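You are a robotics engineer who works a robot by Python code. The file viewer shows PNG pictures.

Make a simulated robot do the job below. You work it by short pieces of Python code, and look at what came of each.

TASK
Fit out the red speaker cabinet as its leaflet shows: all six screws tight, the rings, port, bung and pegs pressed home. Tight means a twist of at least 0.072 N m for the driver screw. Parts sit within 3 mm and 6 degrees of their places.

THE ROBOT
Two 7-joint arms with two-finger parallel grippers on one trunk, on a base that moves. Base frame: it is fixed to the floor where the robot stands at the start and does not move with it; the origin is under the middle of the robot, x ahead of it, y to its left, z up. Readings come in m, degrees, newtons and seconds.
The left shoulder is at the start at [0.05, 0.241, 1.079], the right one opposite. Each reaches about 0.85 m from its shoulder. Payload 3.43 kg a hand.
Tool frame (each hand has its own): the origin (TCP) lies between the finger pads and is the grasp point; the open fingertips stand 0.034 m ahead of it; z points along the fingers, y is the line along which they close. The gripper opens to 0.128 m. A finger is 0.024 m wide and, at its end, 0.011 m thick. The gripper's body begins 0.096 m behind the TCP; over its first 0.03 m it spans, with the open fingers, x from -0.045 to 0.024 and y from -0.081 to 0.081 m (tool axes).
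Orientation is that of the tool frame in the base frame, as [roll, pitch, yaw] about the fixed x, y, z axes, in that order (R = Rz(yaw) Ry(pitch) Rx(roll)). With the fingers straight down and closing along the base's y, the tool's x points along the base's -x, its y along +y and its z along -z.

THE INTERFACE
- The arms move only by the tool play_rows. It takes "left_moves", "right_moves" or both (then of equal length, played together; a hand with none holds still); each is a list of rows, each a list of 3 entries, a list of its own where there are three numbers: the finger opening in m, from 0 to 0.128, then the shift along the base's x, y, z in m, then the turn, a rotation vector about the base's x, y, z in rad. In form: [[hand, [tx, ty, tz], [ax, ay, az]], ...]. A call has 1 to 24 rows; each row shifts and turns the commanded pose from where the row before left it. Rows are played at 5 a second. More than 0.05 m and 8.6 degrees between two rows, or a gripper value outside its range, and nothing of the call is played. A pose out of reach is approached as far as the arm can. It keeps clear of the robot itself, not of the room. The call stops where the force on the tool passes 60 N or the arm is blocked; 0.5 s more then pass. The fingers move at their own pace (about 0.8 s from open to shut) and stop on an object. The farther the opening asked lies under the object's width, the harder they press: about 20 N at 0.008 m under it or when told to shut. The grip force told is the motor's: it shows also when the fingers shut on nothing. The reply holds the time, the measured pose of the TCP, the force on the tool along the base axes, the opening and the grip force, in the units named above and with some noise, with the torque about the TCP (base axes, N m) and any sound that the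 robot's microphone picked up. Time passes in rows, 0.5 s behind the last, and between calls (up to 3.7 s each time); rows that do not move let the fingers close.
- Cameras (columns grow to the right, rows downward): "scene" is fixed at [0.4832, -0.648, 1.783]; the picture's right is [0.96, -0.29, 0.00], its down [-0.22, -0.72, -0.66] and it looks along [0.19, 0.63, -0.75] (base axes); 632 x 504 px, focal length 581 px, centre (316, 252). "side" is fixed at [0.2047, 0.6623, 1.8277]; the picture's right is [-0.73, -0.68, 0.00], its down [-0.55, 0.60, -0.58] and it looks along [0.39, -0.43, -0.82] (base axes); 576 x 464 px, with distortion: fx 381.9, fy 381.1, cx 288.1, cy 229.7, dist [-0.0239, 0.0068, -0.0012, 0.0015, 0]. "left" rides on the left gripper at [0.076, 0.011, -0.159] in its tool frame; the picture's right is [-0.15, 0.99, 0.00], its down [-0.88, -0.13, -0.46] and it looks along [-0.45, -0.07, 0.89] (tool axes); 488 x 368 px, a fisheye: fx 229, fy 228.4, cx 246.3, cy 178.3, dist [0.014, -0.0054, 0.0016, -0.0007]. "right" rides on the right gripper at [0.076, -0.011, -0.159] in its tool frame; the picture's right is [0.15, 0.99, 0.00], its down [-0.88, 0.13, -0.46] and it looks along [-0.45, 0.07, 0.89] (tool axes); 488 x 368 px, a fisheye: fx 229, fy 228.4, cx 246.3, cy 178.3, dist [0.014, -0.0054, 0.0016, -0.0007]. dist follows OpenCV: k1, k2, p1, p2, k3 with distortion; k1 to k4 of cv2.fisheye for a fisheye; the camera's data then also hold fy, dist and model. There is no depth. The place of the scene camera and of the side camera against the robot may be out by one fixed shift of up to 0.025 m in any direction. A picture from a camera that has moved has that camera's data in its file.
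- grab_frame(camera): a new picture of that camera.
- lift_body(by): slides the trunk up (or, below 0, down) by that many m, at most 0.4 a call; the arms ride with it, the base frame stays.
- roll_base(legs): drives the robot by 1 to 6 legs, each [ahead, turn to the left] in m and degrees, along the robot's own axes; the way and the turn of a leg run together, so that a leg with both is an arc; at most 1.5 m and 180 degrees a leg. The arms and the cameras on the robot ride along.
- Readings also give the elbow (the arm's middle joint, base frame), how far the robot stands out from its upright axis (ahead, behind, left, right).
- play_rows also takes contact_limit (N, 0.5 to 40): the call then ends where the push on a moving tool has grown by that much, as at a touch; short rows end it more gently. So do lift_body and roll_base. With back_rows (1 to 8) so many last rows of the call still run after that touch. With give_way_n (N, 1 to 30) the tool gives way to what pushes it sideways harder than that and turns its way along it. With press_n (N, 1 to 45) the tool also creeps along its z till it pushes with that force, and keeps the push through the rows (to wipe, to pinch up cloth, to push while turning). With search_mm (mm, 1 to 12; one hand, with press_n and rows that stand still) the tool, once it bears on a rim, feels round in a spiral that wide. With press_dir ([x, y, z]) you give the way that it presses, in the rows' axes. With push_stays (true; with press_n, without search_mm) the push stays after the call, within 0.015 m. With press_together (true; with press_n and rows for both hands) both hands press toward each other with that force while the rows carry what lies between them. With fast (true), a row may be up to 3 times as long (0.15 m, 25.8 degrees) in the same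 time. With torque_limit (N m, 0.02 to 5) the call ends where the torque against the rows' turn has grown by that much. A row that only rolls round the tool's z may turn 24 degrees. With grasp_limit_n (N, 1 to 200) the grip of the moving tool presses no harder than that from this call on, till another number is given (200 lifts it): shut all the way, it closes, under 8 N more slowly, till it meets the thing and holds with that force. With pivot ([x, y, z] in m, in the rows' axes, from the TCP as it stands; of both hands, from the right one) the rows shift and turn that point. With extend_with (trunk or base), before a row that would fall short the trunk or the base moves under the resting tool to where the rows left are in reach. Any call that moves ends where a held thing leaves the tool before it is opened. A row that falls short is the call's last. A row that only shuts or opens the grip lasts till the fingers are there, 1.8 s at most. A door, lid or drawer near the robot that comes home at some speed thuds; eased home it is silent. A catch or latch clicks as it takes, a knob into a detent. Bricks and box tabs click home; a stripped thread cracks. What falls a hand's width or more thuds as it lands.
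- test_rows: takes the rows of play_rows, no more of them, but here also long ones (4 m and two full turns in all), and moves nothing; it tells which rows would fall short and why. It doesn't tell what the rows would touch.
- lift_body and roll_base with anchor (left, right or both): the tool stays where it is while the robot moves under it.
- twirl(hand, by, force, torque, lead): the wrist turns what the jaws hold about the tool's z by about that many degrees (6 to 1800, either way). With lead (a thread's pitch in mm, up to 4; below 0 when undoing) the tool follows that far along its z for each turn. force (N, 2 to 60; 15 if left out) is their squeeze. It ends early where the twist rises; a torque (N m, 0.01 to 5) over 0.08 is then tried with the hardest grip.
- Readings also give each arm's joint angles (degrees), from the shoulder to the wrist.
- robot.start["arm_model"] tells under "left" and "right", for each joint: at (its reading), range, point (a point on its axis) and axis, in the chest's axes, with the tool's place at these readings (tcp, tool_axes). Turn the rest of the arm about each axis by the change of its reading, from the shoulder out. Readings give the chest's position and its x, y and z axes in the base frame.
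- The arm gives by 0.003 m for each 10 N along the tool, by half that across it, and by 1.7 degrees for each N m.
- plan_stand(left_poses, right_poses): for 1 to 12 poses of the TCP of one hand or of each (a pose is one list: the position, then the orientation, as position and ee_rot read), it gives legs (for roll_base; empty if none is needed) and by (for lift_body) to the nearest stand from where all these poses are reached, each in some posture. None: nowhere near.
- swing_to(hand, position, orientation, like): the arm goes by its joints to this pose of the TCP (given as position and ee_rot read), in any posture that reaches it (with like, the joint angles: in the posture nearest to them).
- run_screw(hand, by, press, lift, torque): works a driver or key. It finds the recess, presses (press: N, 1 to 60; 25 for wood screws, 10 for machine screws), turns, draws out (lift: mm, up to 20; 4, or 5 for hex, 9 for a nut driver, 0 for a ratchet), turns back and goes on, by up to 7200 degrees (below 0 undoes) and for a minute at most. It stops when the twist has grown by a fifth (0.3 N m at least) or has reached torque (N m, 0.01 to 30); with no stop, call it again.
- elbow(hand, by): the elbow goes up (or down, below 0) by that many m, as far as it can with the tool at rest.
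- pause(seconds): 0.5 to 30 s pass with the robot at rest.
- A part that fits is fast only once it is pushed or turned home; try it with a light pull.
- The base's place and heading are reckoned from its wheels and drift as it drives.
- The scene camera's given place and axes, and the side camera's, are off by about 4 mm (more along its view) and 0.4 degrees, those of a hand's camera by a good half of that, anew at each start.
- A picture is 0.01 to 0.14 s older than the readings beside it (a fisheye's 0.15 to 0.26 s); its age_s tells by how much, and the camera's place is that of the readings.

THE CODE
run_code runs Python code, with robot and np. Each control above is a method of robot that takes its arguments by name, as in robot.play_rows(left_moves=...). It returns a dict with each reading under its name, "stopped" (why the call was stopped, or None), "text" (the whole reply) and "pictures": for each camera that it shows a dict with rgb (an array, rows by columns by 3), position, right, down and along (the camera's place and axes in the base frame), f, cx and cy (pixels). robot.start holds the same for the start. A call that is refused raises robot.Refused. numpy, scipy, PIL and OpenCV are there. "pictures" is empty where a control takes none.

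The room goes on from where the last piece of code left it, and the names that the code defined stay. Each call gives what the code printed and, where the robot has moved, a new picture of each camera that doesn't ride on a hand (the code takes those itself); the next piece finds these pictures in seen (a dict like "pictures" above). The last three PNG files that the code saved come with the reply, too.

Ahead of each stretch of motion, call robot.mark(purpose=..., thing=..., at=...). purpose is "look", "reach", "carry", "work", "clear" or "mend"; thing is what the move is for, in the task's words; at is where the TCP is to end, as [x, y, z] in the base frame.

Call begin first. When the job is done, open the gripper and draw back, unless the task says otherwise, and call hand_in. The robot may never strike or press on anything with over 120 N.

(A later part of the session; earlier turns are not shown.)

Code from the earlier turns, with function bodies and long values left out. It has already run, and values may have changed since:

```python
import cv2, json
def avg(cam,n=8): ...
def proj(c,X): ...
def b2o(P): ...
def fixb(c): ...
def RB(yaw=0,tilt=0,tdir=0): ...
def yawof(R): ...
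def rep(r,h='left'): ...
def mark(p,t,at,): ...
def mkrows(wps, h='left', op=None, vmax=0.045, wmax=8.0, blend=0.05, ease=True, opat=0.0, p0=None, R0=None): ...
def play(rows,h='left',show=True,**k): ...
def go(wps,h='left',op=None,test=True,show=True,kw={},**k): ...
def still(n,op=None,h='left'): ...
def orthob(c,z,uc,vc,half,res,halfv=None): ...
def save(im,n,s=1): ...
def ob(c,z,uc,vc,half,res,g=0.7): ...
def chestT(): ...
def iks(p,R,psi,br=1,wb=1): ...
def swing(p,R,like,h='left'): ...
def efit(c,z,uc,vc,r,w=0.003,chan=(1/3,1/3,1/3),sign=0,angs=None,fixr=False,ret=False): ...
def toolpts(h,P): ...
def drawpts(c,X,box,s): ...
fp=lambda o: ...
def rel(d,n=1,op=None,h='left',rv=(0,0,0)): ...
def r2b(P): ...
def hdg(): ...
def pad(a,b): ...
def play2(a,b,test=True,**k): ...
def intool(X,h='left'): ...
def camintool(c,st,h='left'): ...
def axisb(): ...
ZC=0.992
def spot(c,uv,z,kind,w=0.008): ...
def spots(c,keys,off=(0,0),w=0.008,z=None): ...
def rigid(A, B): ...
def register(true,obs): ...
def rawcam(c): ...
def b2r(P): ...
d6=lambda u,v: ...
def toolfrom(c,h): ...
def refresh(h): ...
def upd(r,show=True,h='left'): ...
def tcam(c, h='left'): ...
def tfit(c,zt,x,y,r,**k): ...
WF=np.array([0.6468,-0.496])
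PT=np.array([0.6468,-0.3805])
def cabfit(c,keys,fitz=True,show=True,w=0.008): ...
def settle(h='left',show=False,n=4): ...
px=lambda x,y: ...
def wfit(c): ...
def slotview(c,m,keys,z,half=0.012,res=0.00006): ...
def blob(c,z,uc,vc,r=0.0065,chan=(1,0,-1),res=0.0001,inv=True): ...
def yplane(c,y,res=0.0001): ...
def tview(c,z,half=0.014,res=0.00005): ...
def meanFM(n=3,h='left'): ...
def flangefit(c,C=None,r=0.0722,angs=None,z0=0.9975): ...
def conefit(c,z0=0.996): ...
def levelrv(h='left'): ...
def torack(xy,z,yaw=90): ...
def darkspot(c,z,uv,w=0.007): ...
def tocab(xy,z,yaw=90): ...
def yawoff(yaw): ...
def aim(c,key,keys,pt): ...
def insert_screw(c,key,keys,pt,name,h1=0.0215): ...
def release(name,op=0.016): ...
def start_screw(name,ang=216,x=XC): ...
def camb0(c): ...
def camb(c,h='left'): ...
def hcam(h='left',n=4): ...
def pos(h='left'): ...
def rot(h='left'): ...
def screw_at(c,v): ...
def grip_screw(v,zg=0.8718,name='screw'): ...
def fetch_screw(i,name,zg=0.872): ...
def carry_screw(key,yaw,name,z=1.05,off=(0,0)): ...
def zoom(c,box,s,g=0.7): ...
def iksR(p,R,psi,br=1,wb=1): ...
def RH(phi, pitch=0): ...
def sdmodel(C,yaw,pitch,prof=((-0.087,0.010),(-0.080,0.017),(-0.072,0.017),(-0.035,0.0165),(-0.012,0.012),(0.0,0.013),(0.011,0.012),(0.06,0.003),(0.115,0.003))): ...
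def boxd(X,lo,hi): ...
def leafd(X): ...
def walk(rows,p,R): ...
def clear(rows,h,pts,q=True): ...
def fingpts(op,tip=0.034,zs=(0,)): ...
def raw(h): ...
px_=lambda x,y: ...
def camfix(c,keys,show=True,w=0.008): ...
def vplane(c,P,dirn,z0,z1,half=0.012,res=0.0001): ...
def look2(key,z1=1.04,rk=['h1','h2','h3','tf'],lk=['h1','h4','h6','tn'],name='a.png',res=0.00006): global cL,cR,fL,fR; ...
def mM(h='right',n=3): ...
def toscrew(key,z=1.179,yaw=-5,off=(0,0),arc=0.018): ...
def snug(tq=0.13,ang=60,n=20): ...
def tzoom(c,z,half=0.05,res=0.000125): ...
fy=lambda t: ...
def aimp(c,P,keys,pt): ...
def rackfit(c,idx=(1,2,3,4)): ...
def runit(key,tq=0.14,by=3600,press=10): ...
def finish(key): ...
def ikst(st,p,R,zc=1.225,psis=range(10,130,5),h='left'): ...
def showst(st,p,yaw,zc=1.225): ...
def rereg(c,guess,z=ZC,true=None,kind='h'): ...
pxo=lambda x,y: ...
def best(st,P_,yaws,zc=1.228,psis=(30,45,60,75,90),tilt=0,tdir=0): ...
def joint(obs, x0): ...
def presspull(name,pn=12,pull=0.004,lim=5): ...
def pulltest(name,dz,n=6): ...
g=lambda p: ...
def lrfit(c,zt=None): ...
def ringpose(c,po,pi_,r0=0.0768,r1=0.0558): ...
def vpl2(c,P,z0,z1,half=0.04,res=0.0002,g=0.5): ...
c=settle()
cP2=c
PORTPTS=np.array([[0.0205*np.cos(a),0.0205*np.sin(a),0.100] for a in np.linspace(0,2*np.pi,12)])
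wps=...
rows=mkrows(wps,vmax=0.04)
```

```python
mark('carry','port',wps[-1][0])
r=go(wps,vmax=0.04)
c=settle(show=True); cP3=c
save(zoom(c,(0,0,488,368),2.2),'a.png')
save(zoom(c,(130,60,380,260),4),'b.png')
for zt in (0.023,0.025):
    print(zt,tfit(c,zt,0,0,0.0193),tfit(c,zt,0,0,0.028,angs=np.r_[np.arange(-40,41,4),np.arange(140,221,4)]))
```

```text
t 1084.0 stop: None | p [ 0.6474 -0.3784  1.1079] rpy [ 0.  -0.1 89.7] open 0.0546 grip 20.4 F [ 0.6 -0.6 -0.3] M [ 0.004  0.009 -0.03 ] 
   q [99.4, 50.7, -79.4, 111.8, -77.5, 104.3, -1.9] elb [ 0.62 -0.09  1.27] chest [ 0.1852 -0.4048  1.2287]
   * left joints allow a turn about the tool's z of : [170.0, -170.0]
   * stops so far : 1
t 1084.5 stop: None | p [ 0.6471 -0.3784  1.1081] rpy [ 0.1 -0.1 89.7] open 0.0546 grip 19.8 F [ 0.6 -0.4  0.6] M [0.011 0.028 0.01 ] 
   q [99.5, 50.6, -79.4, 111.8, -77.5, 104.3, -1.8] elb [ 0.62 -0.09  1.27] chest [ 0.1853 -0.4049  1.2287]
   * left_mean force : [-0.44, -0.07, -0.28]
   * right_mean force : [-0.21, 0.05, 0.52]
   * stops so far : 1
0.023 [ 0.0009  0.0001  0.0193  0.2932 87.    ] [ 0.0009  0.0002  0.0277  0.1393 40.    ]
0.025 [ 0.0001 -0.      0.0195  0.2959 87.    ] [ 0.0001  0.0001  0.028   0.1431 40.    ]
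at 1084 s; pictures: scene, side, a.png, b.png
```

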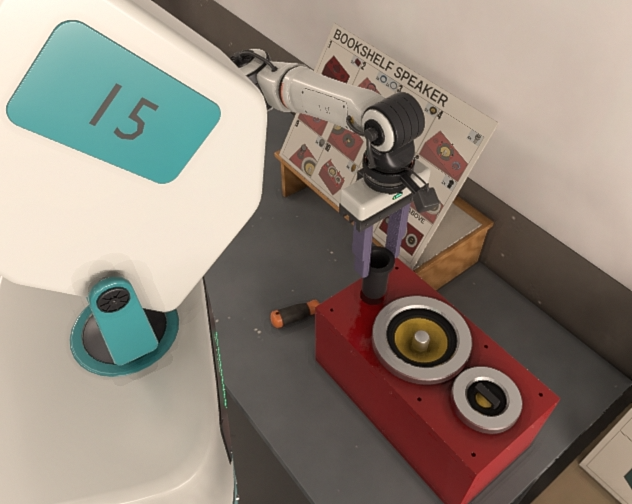

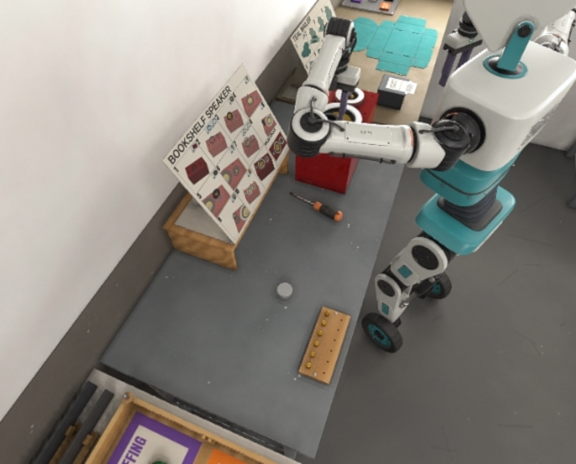

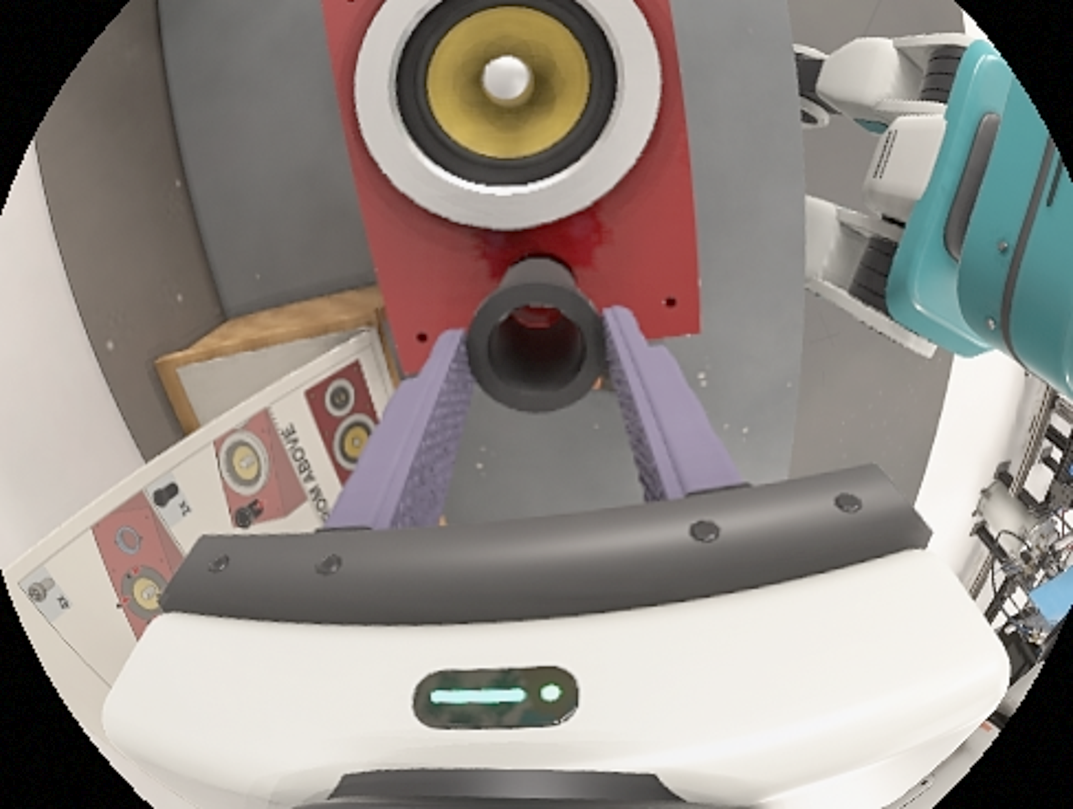

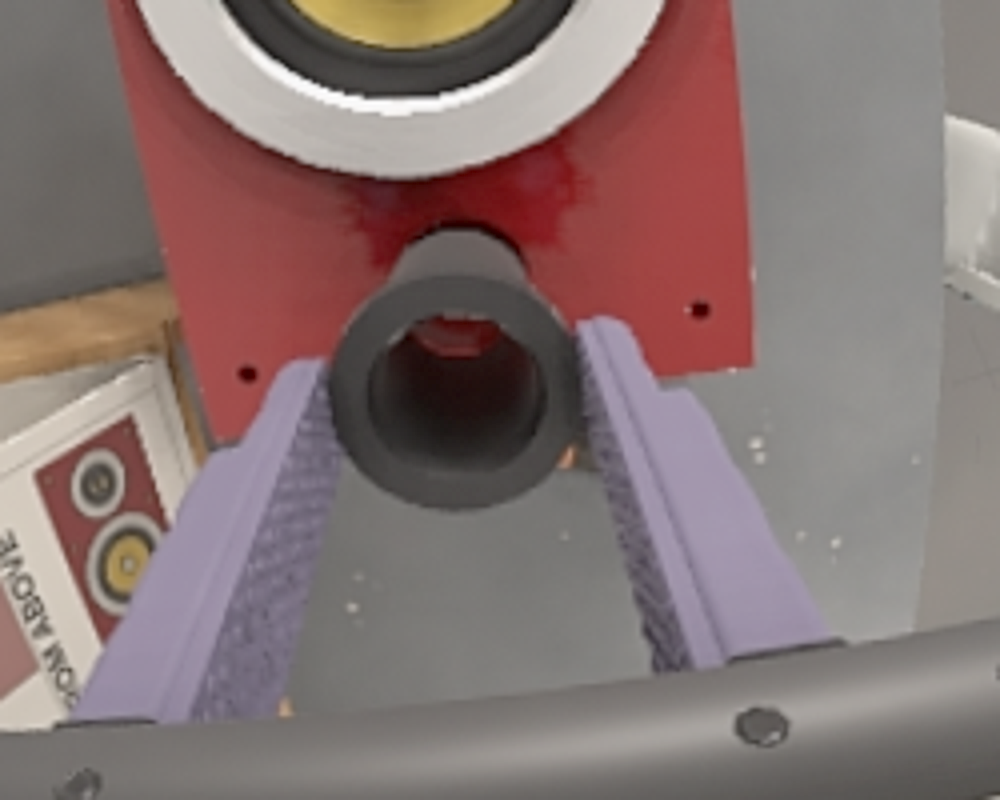

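```python
d,h,q=aimp(c,PT,['h1','h2'],(0.0003,0,0.100))
ang=np.arange(-55,56,5)
for cc in (cP2,cP3):
  for zt in (0.098,0.100,0.102):
    print(zt,tfit(cc,zt,0,0,0.0203,angs=ang,w=0.0025),tfit(cc,zt,0,0,0.0203,angs=ang,w=0.0025,fixr=True))
save(np.hstack([tzoom(cP2,0.100,0.035,0.0001),tzoom(cP3,0.100,0.035,0.0001)]),'a.png')
sc=fixb(avg('scene')); save(zoom(sc,(335,220,425,330),9),'b.png')
print('ring',efit(c,ZC+0.015,*WF,0.0775),efit(c,ZC+0.015,*WF,0.0775,fixr=True))
```

```text
cab du,dv mm [-1.18  1.64] deg -0.111 dz 0.82 {'h1': [0.0, 0.0], 'h2': [-0.0, 0.0]}
aim [-1.05 -0.3 ] point over baffle 15.3 yaw err -89.8
0.098 [ 0.0006 -0.0003  0.0214  0.1141 23.    ] [ 0.0018 -0.0001  0.0203  0.1927 23.    ]
0.1 [ 0.0001 -0.0004  0.0215  0.1068 23.    ] [ 0.0015 -0.0001  0.0203  0.2315 23.    ]
0.102 [-0.0005 -0.0005  0.0216  0.1056 23.    ] [ 0.0011 -0.0002  0.0203  0.2573 23.    ]
0.098 [ 0.0008 -0.      0.0213  0.1031 23.    ] [ 0.0019 -0.      0.0203  0.159  23.    ]
0.1 [ 0.0002 -0.0001  0.0215  0.1018 23.    ] [ 0.0015 -0.0001  0.0203  0.1779 23.    ]
0.102 [-0.0004 -0.0003  0.0217  0.1046 23.    ] [ 0.0011 -0.0002  0.0203  0.1961 23.    ]
ring [ 0.6457 -0.4939  0.0769  0.1926 73.    ] [ 0.6459 -0.4947  0.0775  0.4248 76.    ]
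at 1084 s; pictures: a.png, b.png
```

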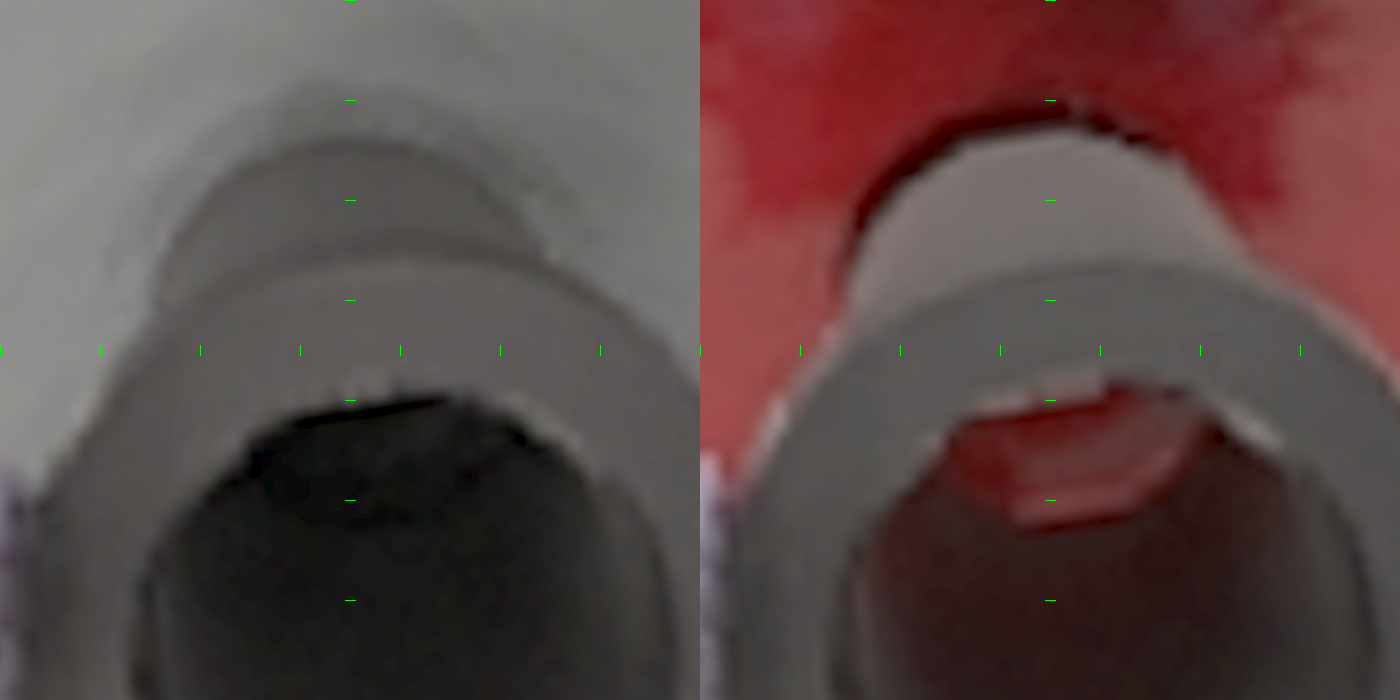

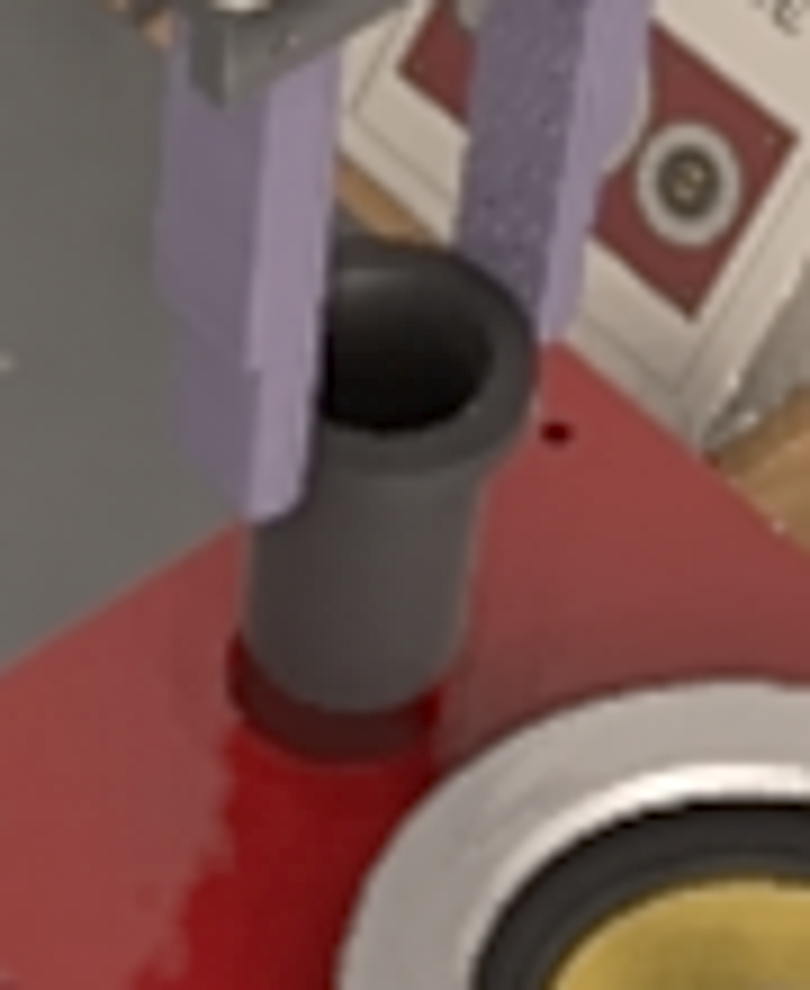

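```python
print('hole',efit(c,ZC+q[3],0.6456,-0.3789,0.0215,angs=np.arange(225,340,5),w=0.002,chan=(1,0,0),sign=1))
dd=np.r_[d,-0.011]; mark('carry','port',pos()+dd)
r=play(rel(dd*[1,1,0.55],1)+rel(dd*[0,0,0.45],2),contact_limit=3)
c=settle(); cP4=c
d,h,q=aimp(c,PT,['h1','h2'],(0.0003,-0.0001,0.100))
print(tfit(c,0.100,0,0,0.0213,angs=ang,w=0.0025))
save(tzoom(c,0.100,0.035,0.0001),'a.png')
sc=fixb(avg('scene')); save(zoom(sc,(335,220,425,330),9),'b.png')
```

```text
hole [ 0.6461 -0.3781  0.0219  0.0871 18.    ]
t 1085.5 stop: None | p [ 0.6455 -0.3812  1.0967] rpy [ 0.  -0.  89.7] open 0.0546 grip 20.3 F [ 0.6  1.1 -0.4] M [-0.026 -0.012  0.03 ] 
   q [98.2, 51.0, -79.9, 112.8, -78.7, 103.1, -1.5] elb [ 0.62 -0.09  1.26] chest [ 0.1853 -0.4048  1.2287]
   * left joints allow a turn about the tool's z of : [170.0, -170.0]
   * stops so far : 1
cab du,dv mm [-1.22 -0.82] deg -0.029 dz 1.07 {'h1': [-0.0, -0.0], 'h2': [0.0, -0.0]}
aim [0.1  0.14] point over baffle 3.8 yaw err -89.75
[ 0.0004 -0.0003  0.0212  0.0623 23.    ]
at 1086 s; pictures: scene, side, a.png, b.png
```

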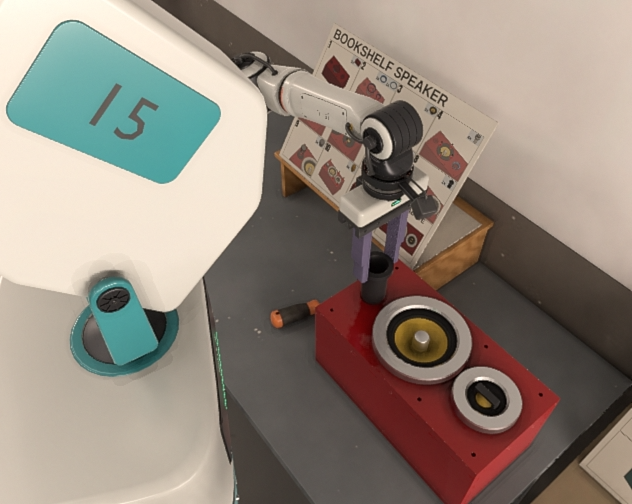

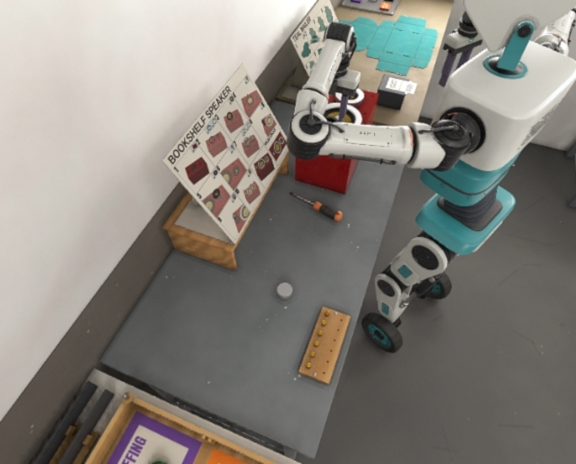

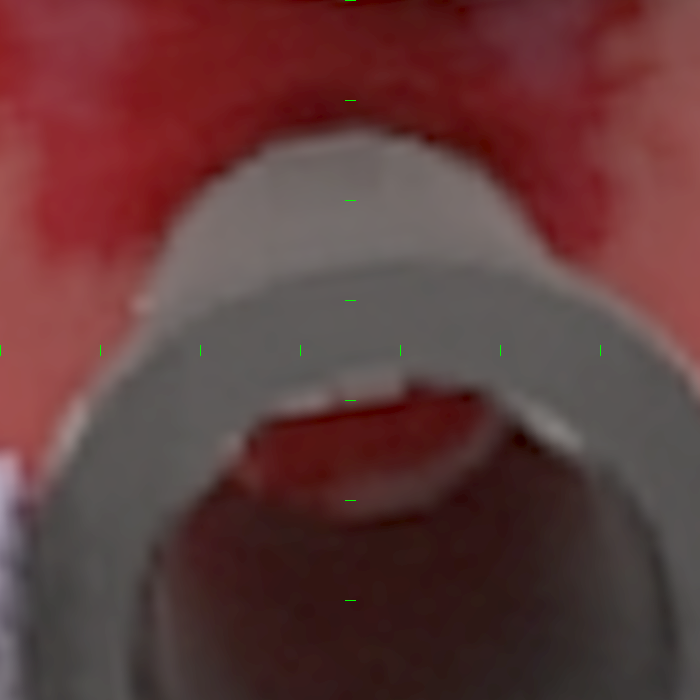

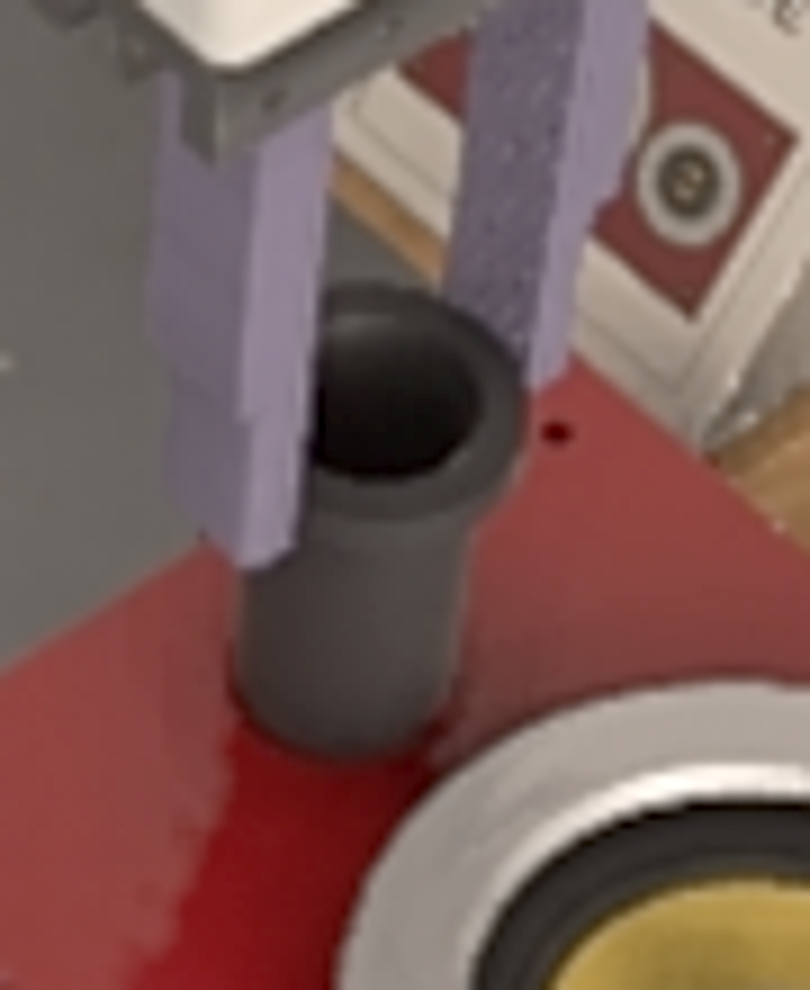

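```python
z0=pos()[2]; mark('carry','port',pos()+[0,0,-0.071])
r=play(rel((0.0001,0.0001,-0.008),5)+rel((0,0,-0.056),12)+rel((0,0,-0.009),6),contact_limit=4)
print('went',round((z0-pos()[2])*1000,1))
c=hcam(); cP5=c
d,h,q=aimp(c,PT,['h1','h2'],(0.0003,-0.0001,0.025))
save(zoom(c,(130,60,380,260),4),'a.png')
sc=fixb(avg('scene')); save(zoom(sc,(335,220,425,330),9),'b.png')
```

```text
t 1087.6 stop: stopped in row 6 (left hand): the force on the tool changed by as much as was asked; the commanded pose now lies on the row's line, as far along as the tool got | p [ 0.6464 -0.3796  1.0931] rpy [ 0.  -0.1 89.8] open 0.0546 grip 19.6 F [1.3 0.5 0.5] M [-0.009  0.004 -0.01 ] 
   q [97.7, 51.1, -80.1, 113.0, -79.2, 102.7, -1.5] elb [ 0.62 -0.09  1.26] chest [ 0.1852 -0.4049  1.2286]
   * left joints allow a turn about the tool's z of : [170.0, -170.0]
   * stops so far : 1
   * stopped in row 6 (left hand) : the force on the tool changed by as much as was asked; the commanded pose now lies on the row's line, as far along as the tool got
went 3.8
cab du,dv mm [-0.27  0.99] deg 0.066 dz 1.57 {'h1': [-0.0, -0.0], 'h2': [-0.0, -0.0]}
aim [-0.12  0.4 ] point over baffle 74.5 yaw err -89.74
at 1088 s; pictures: scene, side, a.png, b.png
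```

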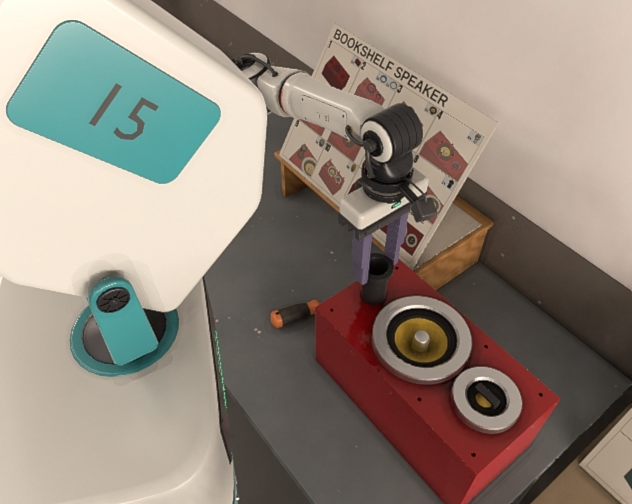

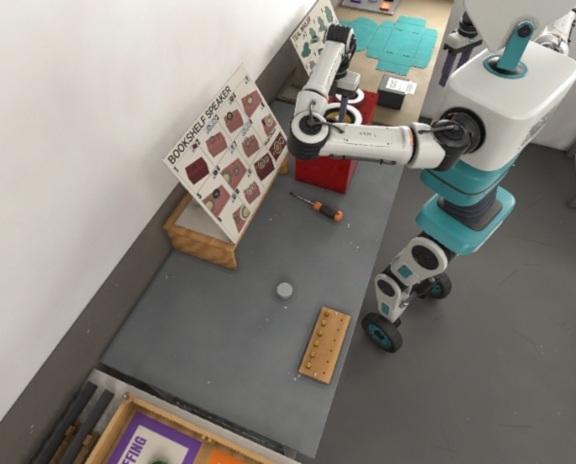

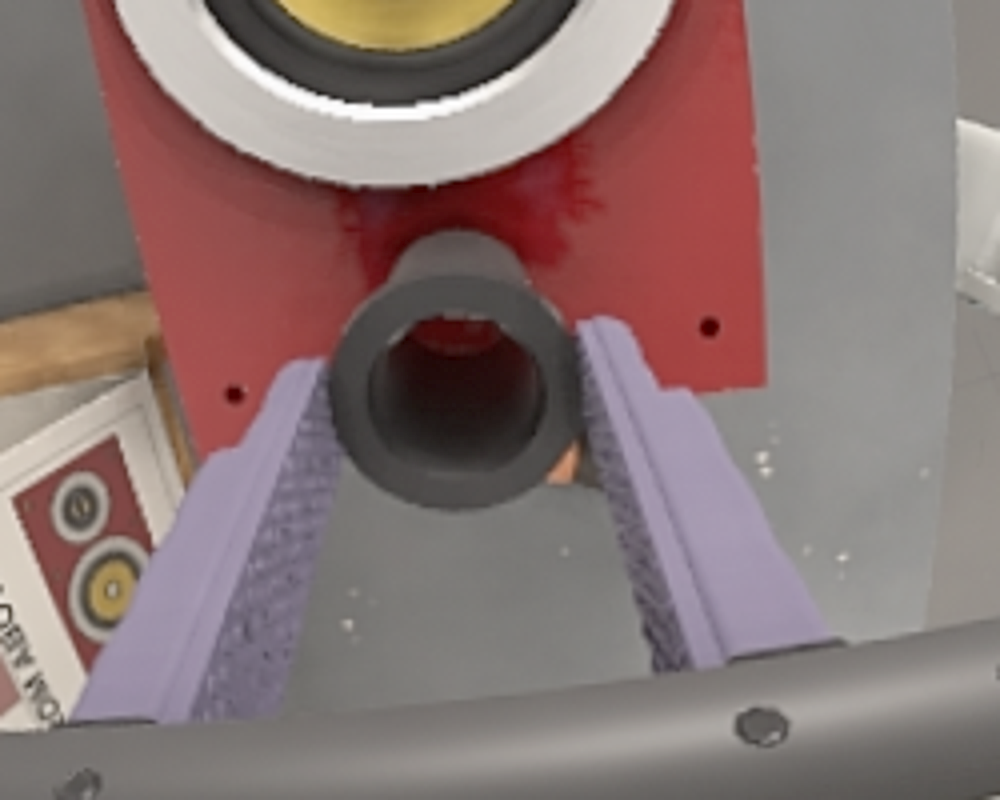

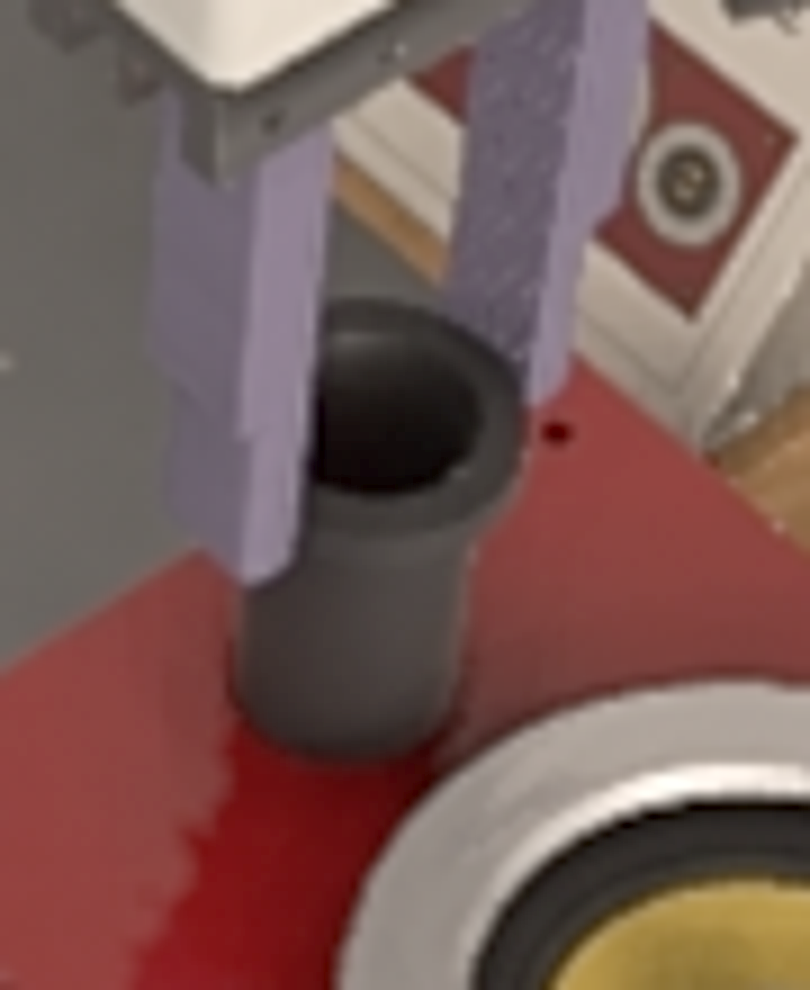

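```python
for k,v in list(globals().items()):
    if isinstance(v,dict) and 'rgb' in v and 'position' in v and v['rgb'].shape[0]==368:
        p=np.array(v['position'])
        if abs(p[0]-0.65)<0.2 and p[1]<-0.2 and p[1]>-0.7:
            uv=proj(v,[[*PT,ZC]])[0]
            print(k,np.round(p,3),np.round(uv))
```

```text
c [ 0.633 -0.455  1.252] [244. 134.]
L6r [ 0.694 -0.541  1.279] [342. -11.]
L7 [ 0.573 -0.617  1.204] [445. 128.]
L8 [ 0.574 -0.615  1.182] [456. 132.]
L9 [ 0.574 -0.615  1.202] [445. 127.]
L9b [ 0.574 -0.616  1.202] [445. 127.]
La [ 0.784 -0.538  1.1  ] [444. -96.]
Lb [ 0.783 -0.539  1.033] [ 498. -117.]
Lc [ 0.782 -0.538  1.016] [ 513. -118.]
Ld [ 0.613 -0.535  1.229] [385.  90.]
Ldr [ 0.753 -0.277  1.229] [170. -37.]
Le [ 0.572 -0.484  1.202] [356. 136.]
Lf [ 0.572 -0.483  1.21 ] [353. 133.]
Lj [ 0.57  -0.482  1.255] [338. 124.]
Lk [ 0.569 -0.483  1.196] [358. 141.]
Ll [ 0.569 -0.485  1.178] [367. 148.]
Lm [ 0.569 -0.484  1.212] [352. 136.]
Lr [ 0.572 -0.571  1.209] [210. 239.]
Ls [ 0.573 -0.571  1.202] [211. 243.]
Lt [ 0.572 -0.571  1.191] [209. 249.]
Lu [ 0.549 -0.425  1.19 ] [365.  85.]
Lv [ 0.551 -0.425  1.19 ] [365.  84.]
Lw [ 0.525 -0.538  1.194] [291. 247.]
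Lx [ 0.524 -0.54   1.191] [291. 246.]
Ly [ 0.523 -0.54   1.191] [291. 247.]
c2 [ 0.758 -0.643  1.208] [ 74. 201.]
c3 [ 0.758 -0.644  1.193] [ 68. 207.]
c4 [ 0.601 -0.5    1.191] [367.   8.]
SD_c0 [ 0.573 -0.204  1.022] [ 54. 329.]
cL [ 0.627 -0.448  1.226] [281. 496.]
cR [ 0.531 -0.636  1.364] [376. 149.]
fL [ 0.632 -0.336  1.215] [258. 298.]
fR [ 0.536 -0.632  1.338] [382. 153.]
f [ 0.633 -0.57   1.198] [258. 241.]
cc [ 0.633 -0.453  1.267] [244. 130.]
cP3 [ 0.633 -0.453  1.267] [244. 130.]
cP4 [ 0.632 -0.456  1.256] [243. 135.]
cP5 [ 0.633 -0.455  1.252] [244. 134.]
at 1088 s; pictures: none, as the robot has not moved
```

```python
ims=[]
for k in ['L7','L9','Le','Lf','Lj','Lk','Ll','Lm','Lu','Lv','Ld','c2','c3','Lr','Lw','fL','f']:
    v=globals()[k]
    o=spots(v,['h1','h2'],w=0.01)
    try:
        mid=(o['h1']+o['h2'])/2; e=o['h2']-o['h1']; L=np.linalg.norm(e); e/=L; nn=np.array([-e[1],e[0]])
        g=mid+nn*(-0.0178)
        ft=efit(v,ZC,g[0],g[1],0.0215,w=0.003,chan=(1,0,0),sign=1)
        s=0.147/L
        print(k,'L',round(L,4),'rel',np.round(np.array([(ft[:2]-mid)@e,(ft[:2]-mid)@nn,ft[2]])*1000*s,2),np.round(ft[3:],2))
        im=ob(v,ZC,g[0],g[1],0.09,0.0005); cv2.putText(im,k,(5,20),0,.7,(255,255,0)); ims.append(im)
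    except Exception as ex: print(k,ex)
while len(ims)%4: ims.append(ims[0]*0)
save(np.vstack([np.hstack(ims[i:i+4]) for i in range(0,len(ims),4)]),'a.png')
```

```text
L7 L 0.147 rel [  0.19 -17.75  21.17] [ 0.1 90. ]
L9 L 0.1494 rel [  0.19 -17.85  21.19] [ 0.1 90. ]
Le L 0.1536 rel [ -2.44 -15.16  20.4 ] [ 0.1 88. ]
Lf L 0.1393 rel [  3.02 -23.14  22.45] [ 0.11 87.  ]
Lj L 0.1474 rel [ -0.19 -17.6   21.13] [ 0.15 90.  ]
Lk L 0.1477 rel [  0.   -17.86  21.24] [ 0.1 90. ]
Ll L 0.1468 rel [  0.02 -17.86  21.27] [ 0.1 90. ]
Lm L 0.1476 rel [ -0.   -17.82  21.23] [ 0.1 90. ]
Lu L 0.1473 rel [  0.03 -17.88  21.26] [ 0.1 89. ]
Lv L 0.1469 rel [  0.   -17.78  21.23] [ 0.1 89. ]
Ld L 0.1475 rel [  0.15 -17.95  21.25] [ 0.1 90. ]
c2 L 0.1557 rel [  3.49 -14.29  19.9 ] [ 0.17 90.  ]
c3 L 0.1558 rel [  3.13 -13.68  19.96] [ 0.18 90.  ]
Lr L 0.1591 rel [ -1.14 -14.8   23.05] [ 0.74 79.  ]
Lw L 0.138 rel [  1.01 -19.73  23.05] [ 0.68 65.  ]
fL 'h1'
f L 0.151 rel [  1.51 -16.52  20.62] [ 0.76 53.  ]
at 1088 s; pictures: a.png
```

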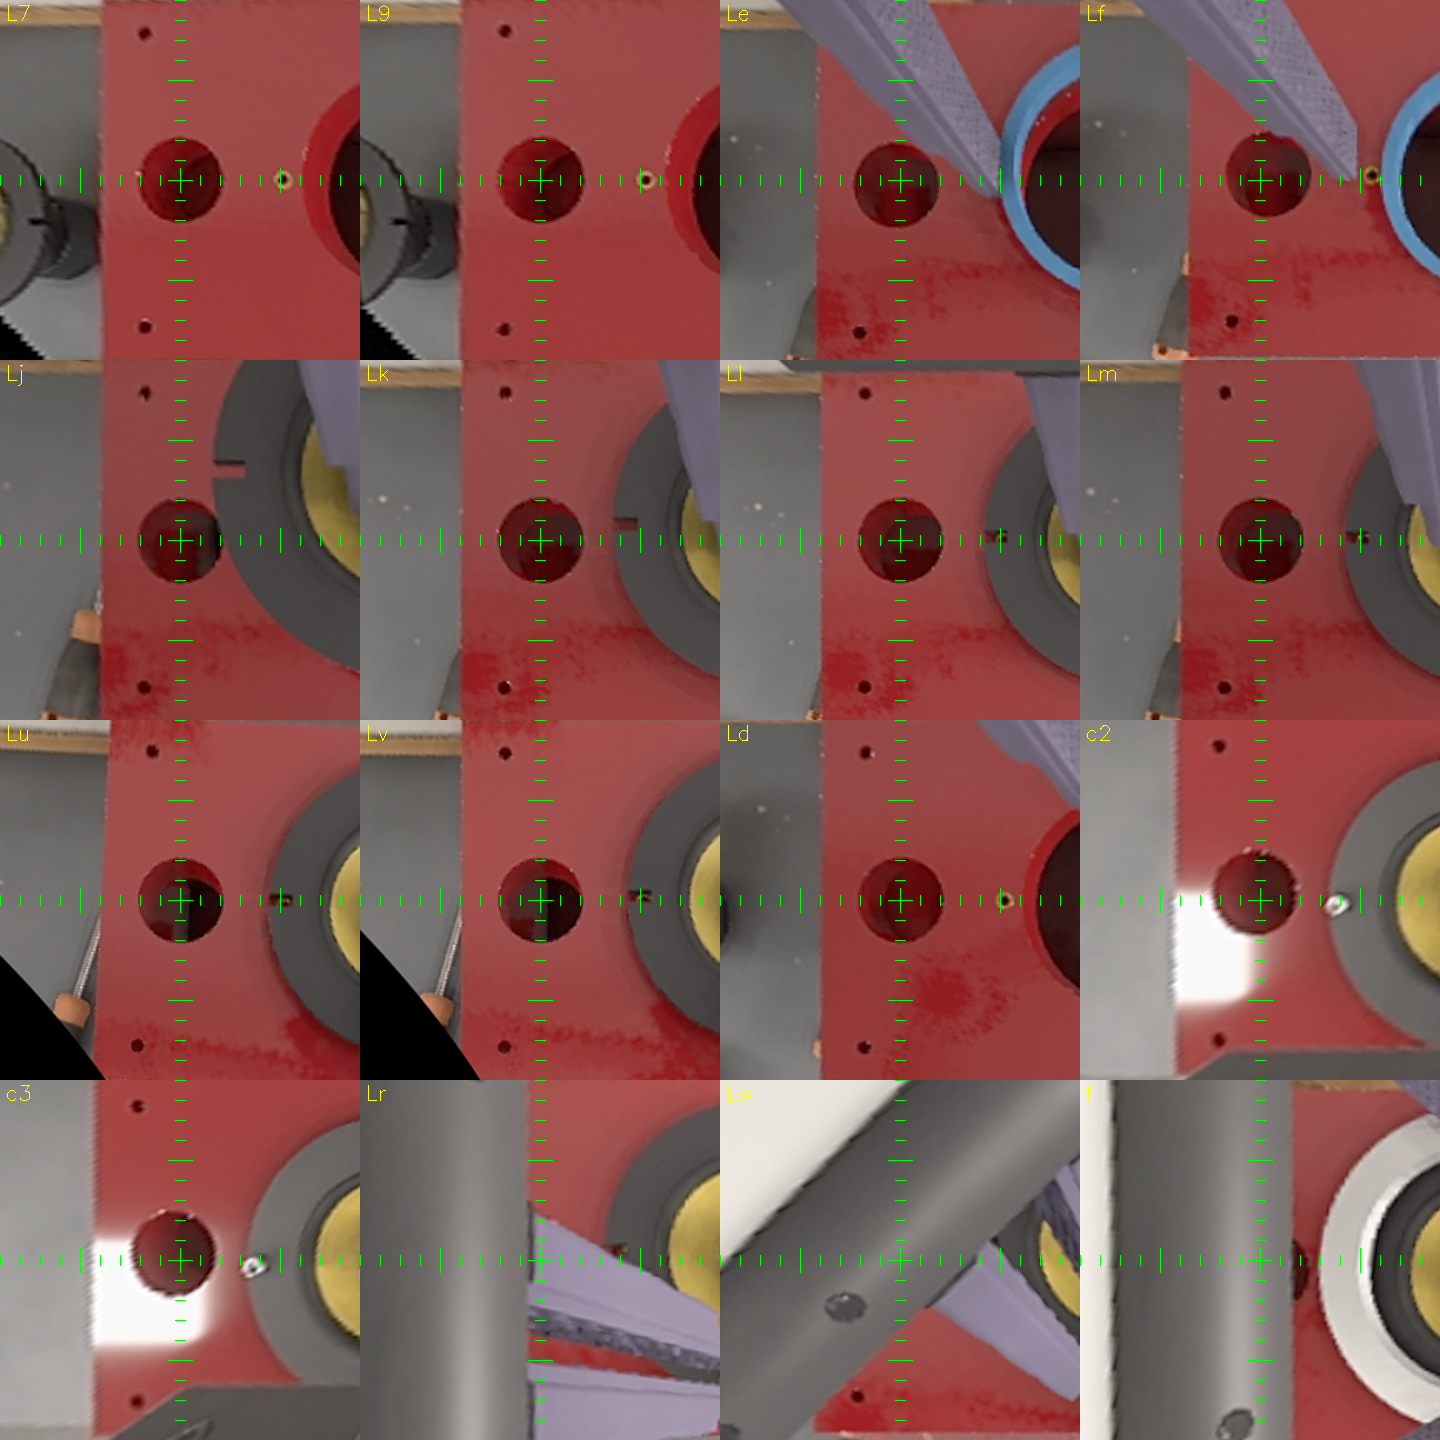

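```python
for it in range(2):
    c=hcam('left',6)
    for zt in (0.0995,):
        t1=tfit(c,zt,0,0,0.021,angs=ang,w=0.0025,fixr=True); print(t1, tfit(c,zt,0,0,0.021,angs=ang,w=0.0025))
        d,h,q=aimp(c,PT,['h1','h2'],(t1[0],t1[1],zt))
    print('top',tfit(c,0.0245,0,0,0.028,angs=np.r_[np.arange(-40,41,4),np.arange(140,221,4)]))
    print('bore bottom',tfit(c,0.0995,0,0,0.0172,angs=np.arange(140,221,5),w=0.002,chan=(1,0,0),sign=-1))
save(tzoom(c,0.0995,0.035,0.0001),'a.png')
```

```text
[ 0.0009 -0.0001  0.021   0.1511 23.    ] [ 0.0003 -0.      0.0215  0.1098 23.    ]
cab du,dv mm [-0.26  0.99] deg 0.066 dz 1.57 {'h1': [-0.0, -0.0], 'h2': [-0.0, -0.0]}
aim [-0.09  0.9 ] point over baffle 0.0 yaw err -89.74
top [ 0.0003  0.0001  0.0279  0.1451 41.    ]
bore bottom [ 0.0004 -0.0001  0.0168  0.0537 17.    ]
[ 0.0009 -0.0001  0.021   0.1549 23.    ] [ 0.0003 -0.      0.0215  0.1403 23.    ]
cab du,dv mm [-0.27  0.98] deg 0.064 dz 1.59 {'h1': [-0.0, -0.0], 'h2': [-0.0, -0.0]}
aim [-0.08  0.92] point over baffle 0.0 yaw err -89.74
top [ 0.0003  0.0001  0.0279  0.1394 41.    ]
bore bottom [ 0.0015 -0.0001  0.0177  0.0591 17.    ]
at 1088 s; pictures: a.png
```

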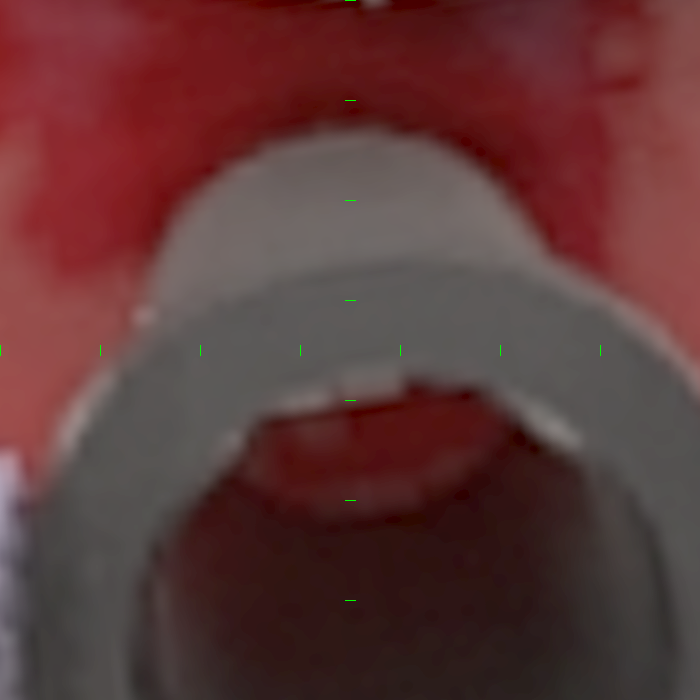

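```python
z0=pos()[2]; mark('carry','port',pos()+[0,0.001,-0.067])
r=play(rel((-0.0001,0.001,0.0003),1)+still(1)+rel((0,0,-0.005),4)+rel((0,0,-0.055),12)+rel((0,0,-0.009),6),contact_limit=4)
print('went',round((z0-pos()[2])*1000,1))
c=hcam(); cP6=c
d,h,q=aimp(c,PT,['h1','h2'],(0.0003,-0.0001,0.0245))
save(zoom(c,(130,60,380,260),4),'a.png')
sc=fixb(avg('scene')); save(zoom(sc,(335,220,425,330),9),'b.png')
```

```text
t 1092.7 stop: None | p [ 0.6461 -0.3795  1.0253] rpy [ 0.   0.1 89.7] open 0.0546 grip 19.6 F [0.8 0.9 1.3] M [-0.014 -0.037  0.01 ] 
   q [89.9, 52.9, -83.7, 116.1, -87.3, 95.7, -1.8] elb [ 0.62 -0.08  1.23] chest [ 0.1852 -0.4048  1.2287]
   * left joints allow a turn about the tool's z of : [170.0, -170.0]
   * stops so far : 1
went 67.8
cab du,dv mm [-0.49  0.1 ] deg 0.02 dz 1.01 {'h1': [-0.0, 0.0], 'h2': [-0.0, 0.0]}
aim [ 0.11 -0.61] point over baffle 7.8 yaw err -89.71
at 1093 s; pictures: scene, side, a.png, b.png
```

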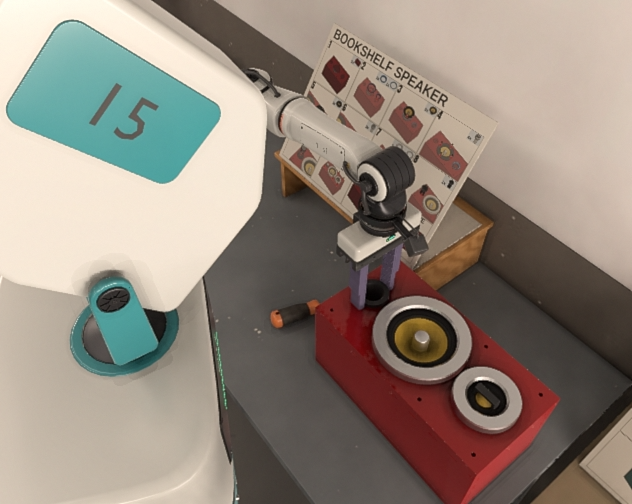

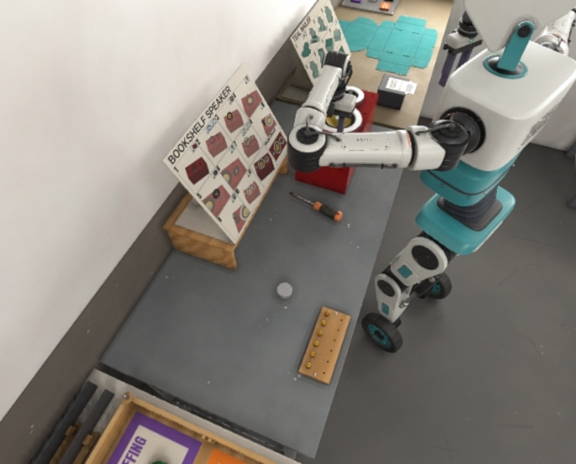

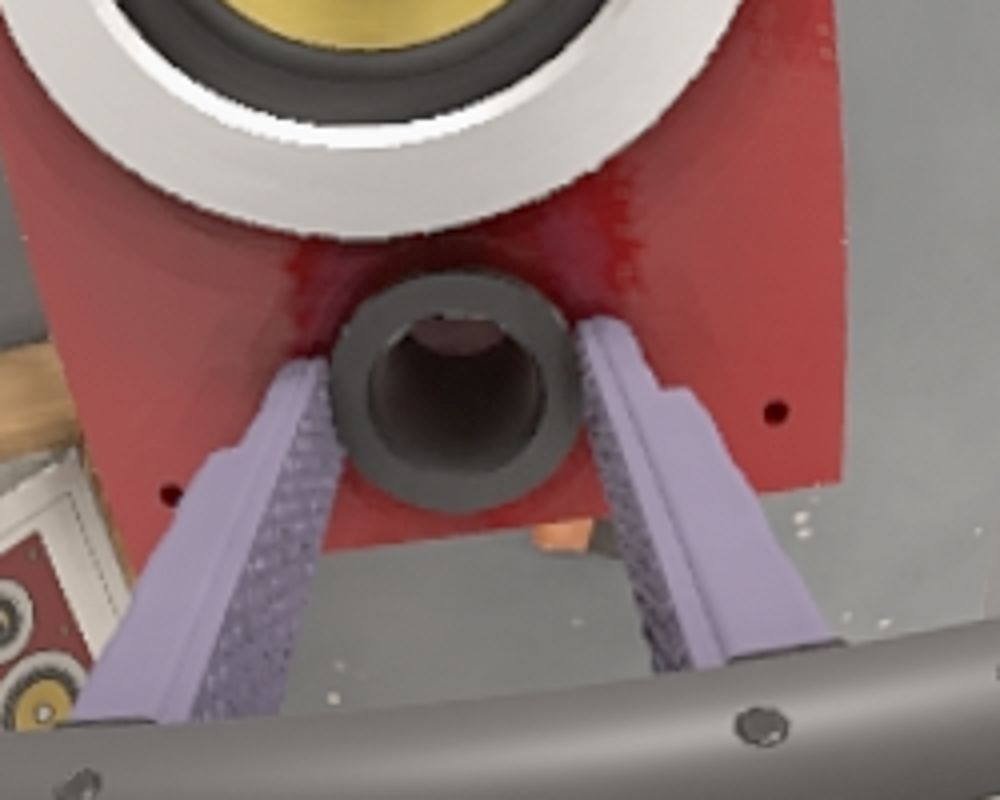

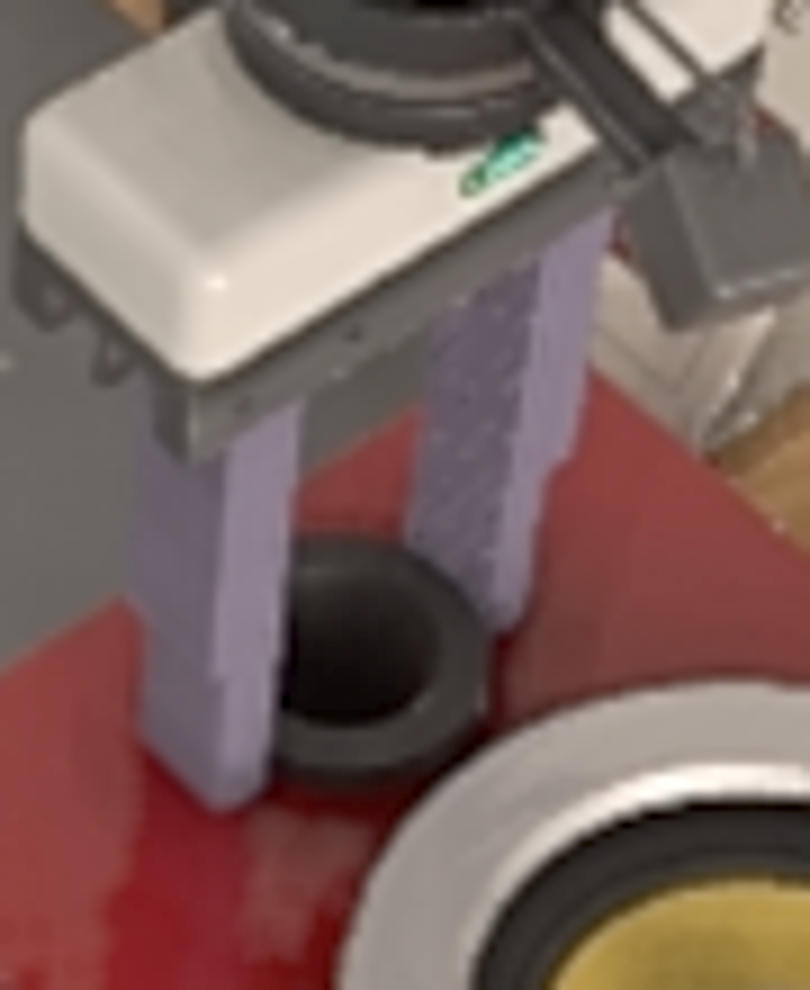

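```python
z0=pos()[2]
r=presspull('port',12)
print('went',round((z0-pos()[2])*1000,1))
c=hcam(); cP7=c
print('top',tfit(c,0.0245,0,0,0.028,angs=np.r_[np.arange(-40,41,4),np.arange(140,221,4)]))
d,h,q=aimp(c,PT,['h1','h2'],(0.0003,-0.0001,0.0245))
save(zoom(c,(130,60,380,260),4),'a.png')
sc=fixb(avg('scene')); save(zoom(sc,(335,220,425,330),9),'b.png')
```

```text
t 1093.7 stop: None | p [ 0.646  -0.3794  1.0253] rpy [ 0.   0.1 89.7] open 0.0546 grip 19.6 F [ 1.4  2.5 11.5] M [ 0.037  0.157 -0.02 ] 
   q [89.8, 52.9, -83.6, 116.0, -87.4, 95.6, -1.9] elb [ 0.62 -0.08  1.23] chest [ 0.1855 -0.4049  1.2286]
   * left_mean force : [-0.18, 1.33, 9.47]
   * right_mean force : [-0.17, 0.09, -0.11]
   * left joints allow a turn about the tool's z of : [170.0, -170.0]
   * stops so far : 1
went -0.0
top [ 0.0003 -0.0003  0.0283  0.2022 42.    ]
cab du,dv mm [-0.75  0.13] deg -0.036 dz 1.72 {'h1': [0.0, 0.0], 'h2': [-0.0, 0.0]}
aim [ 0.02 -0.57] point over baffle 7.1 yaw err -89.77
at 1094 s; pictures: scene, side, a.png, b.png
```

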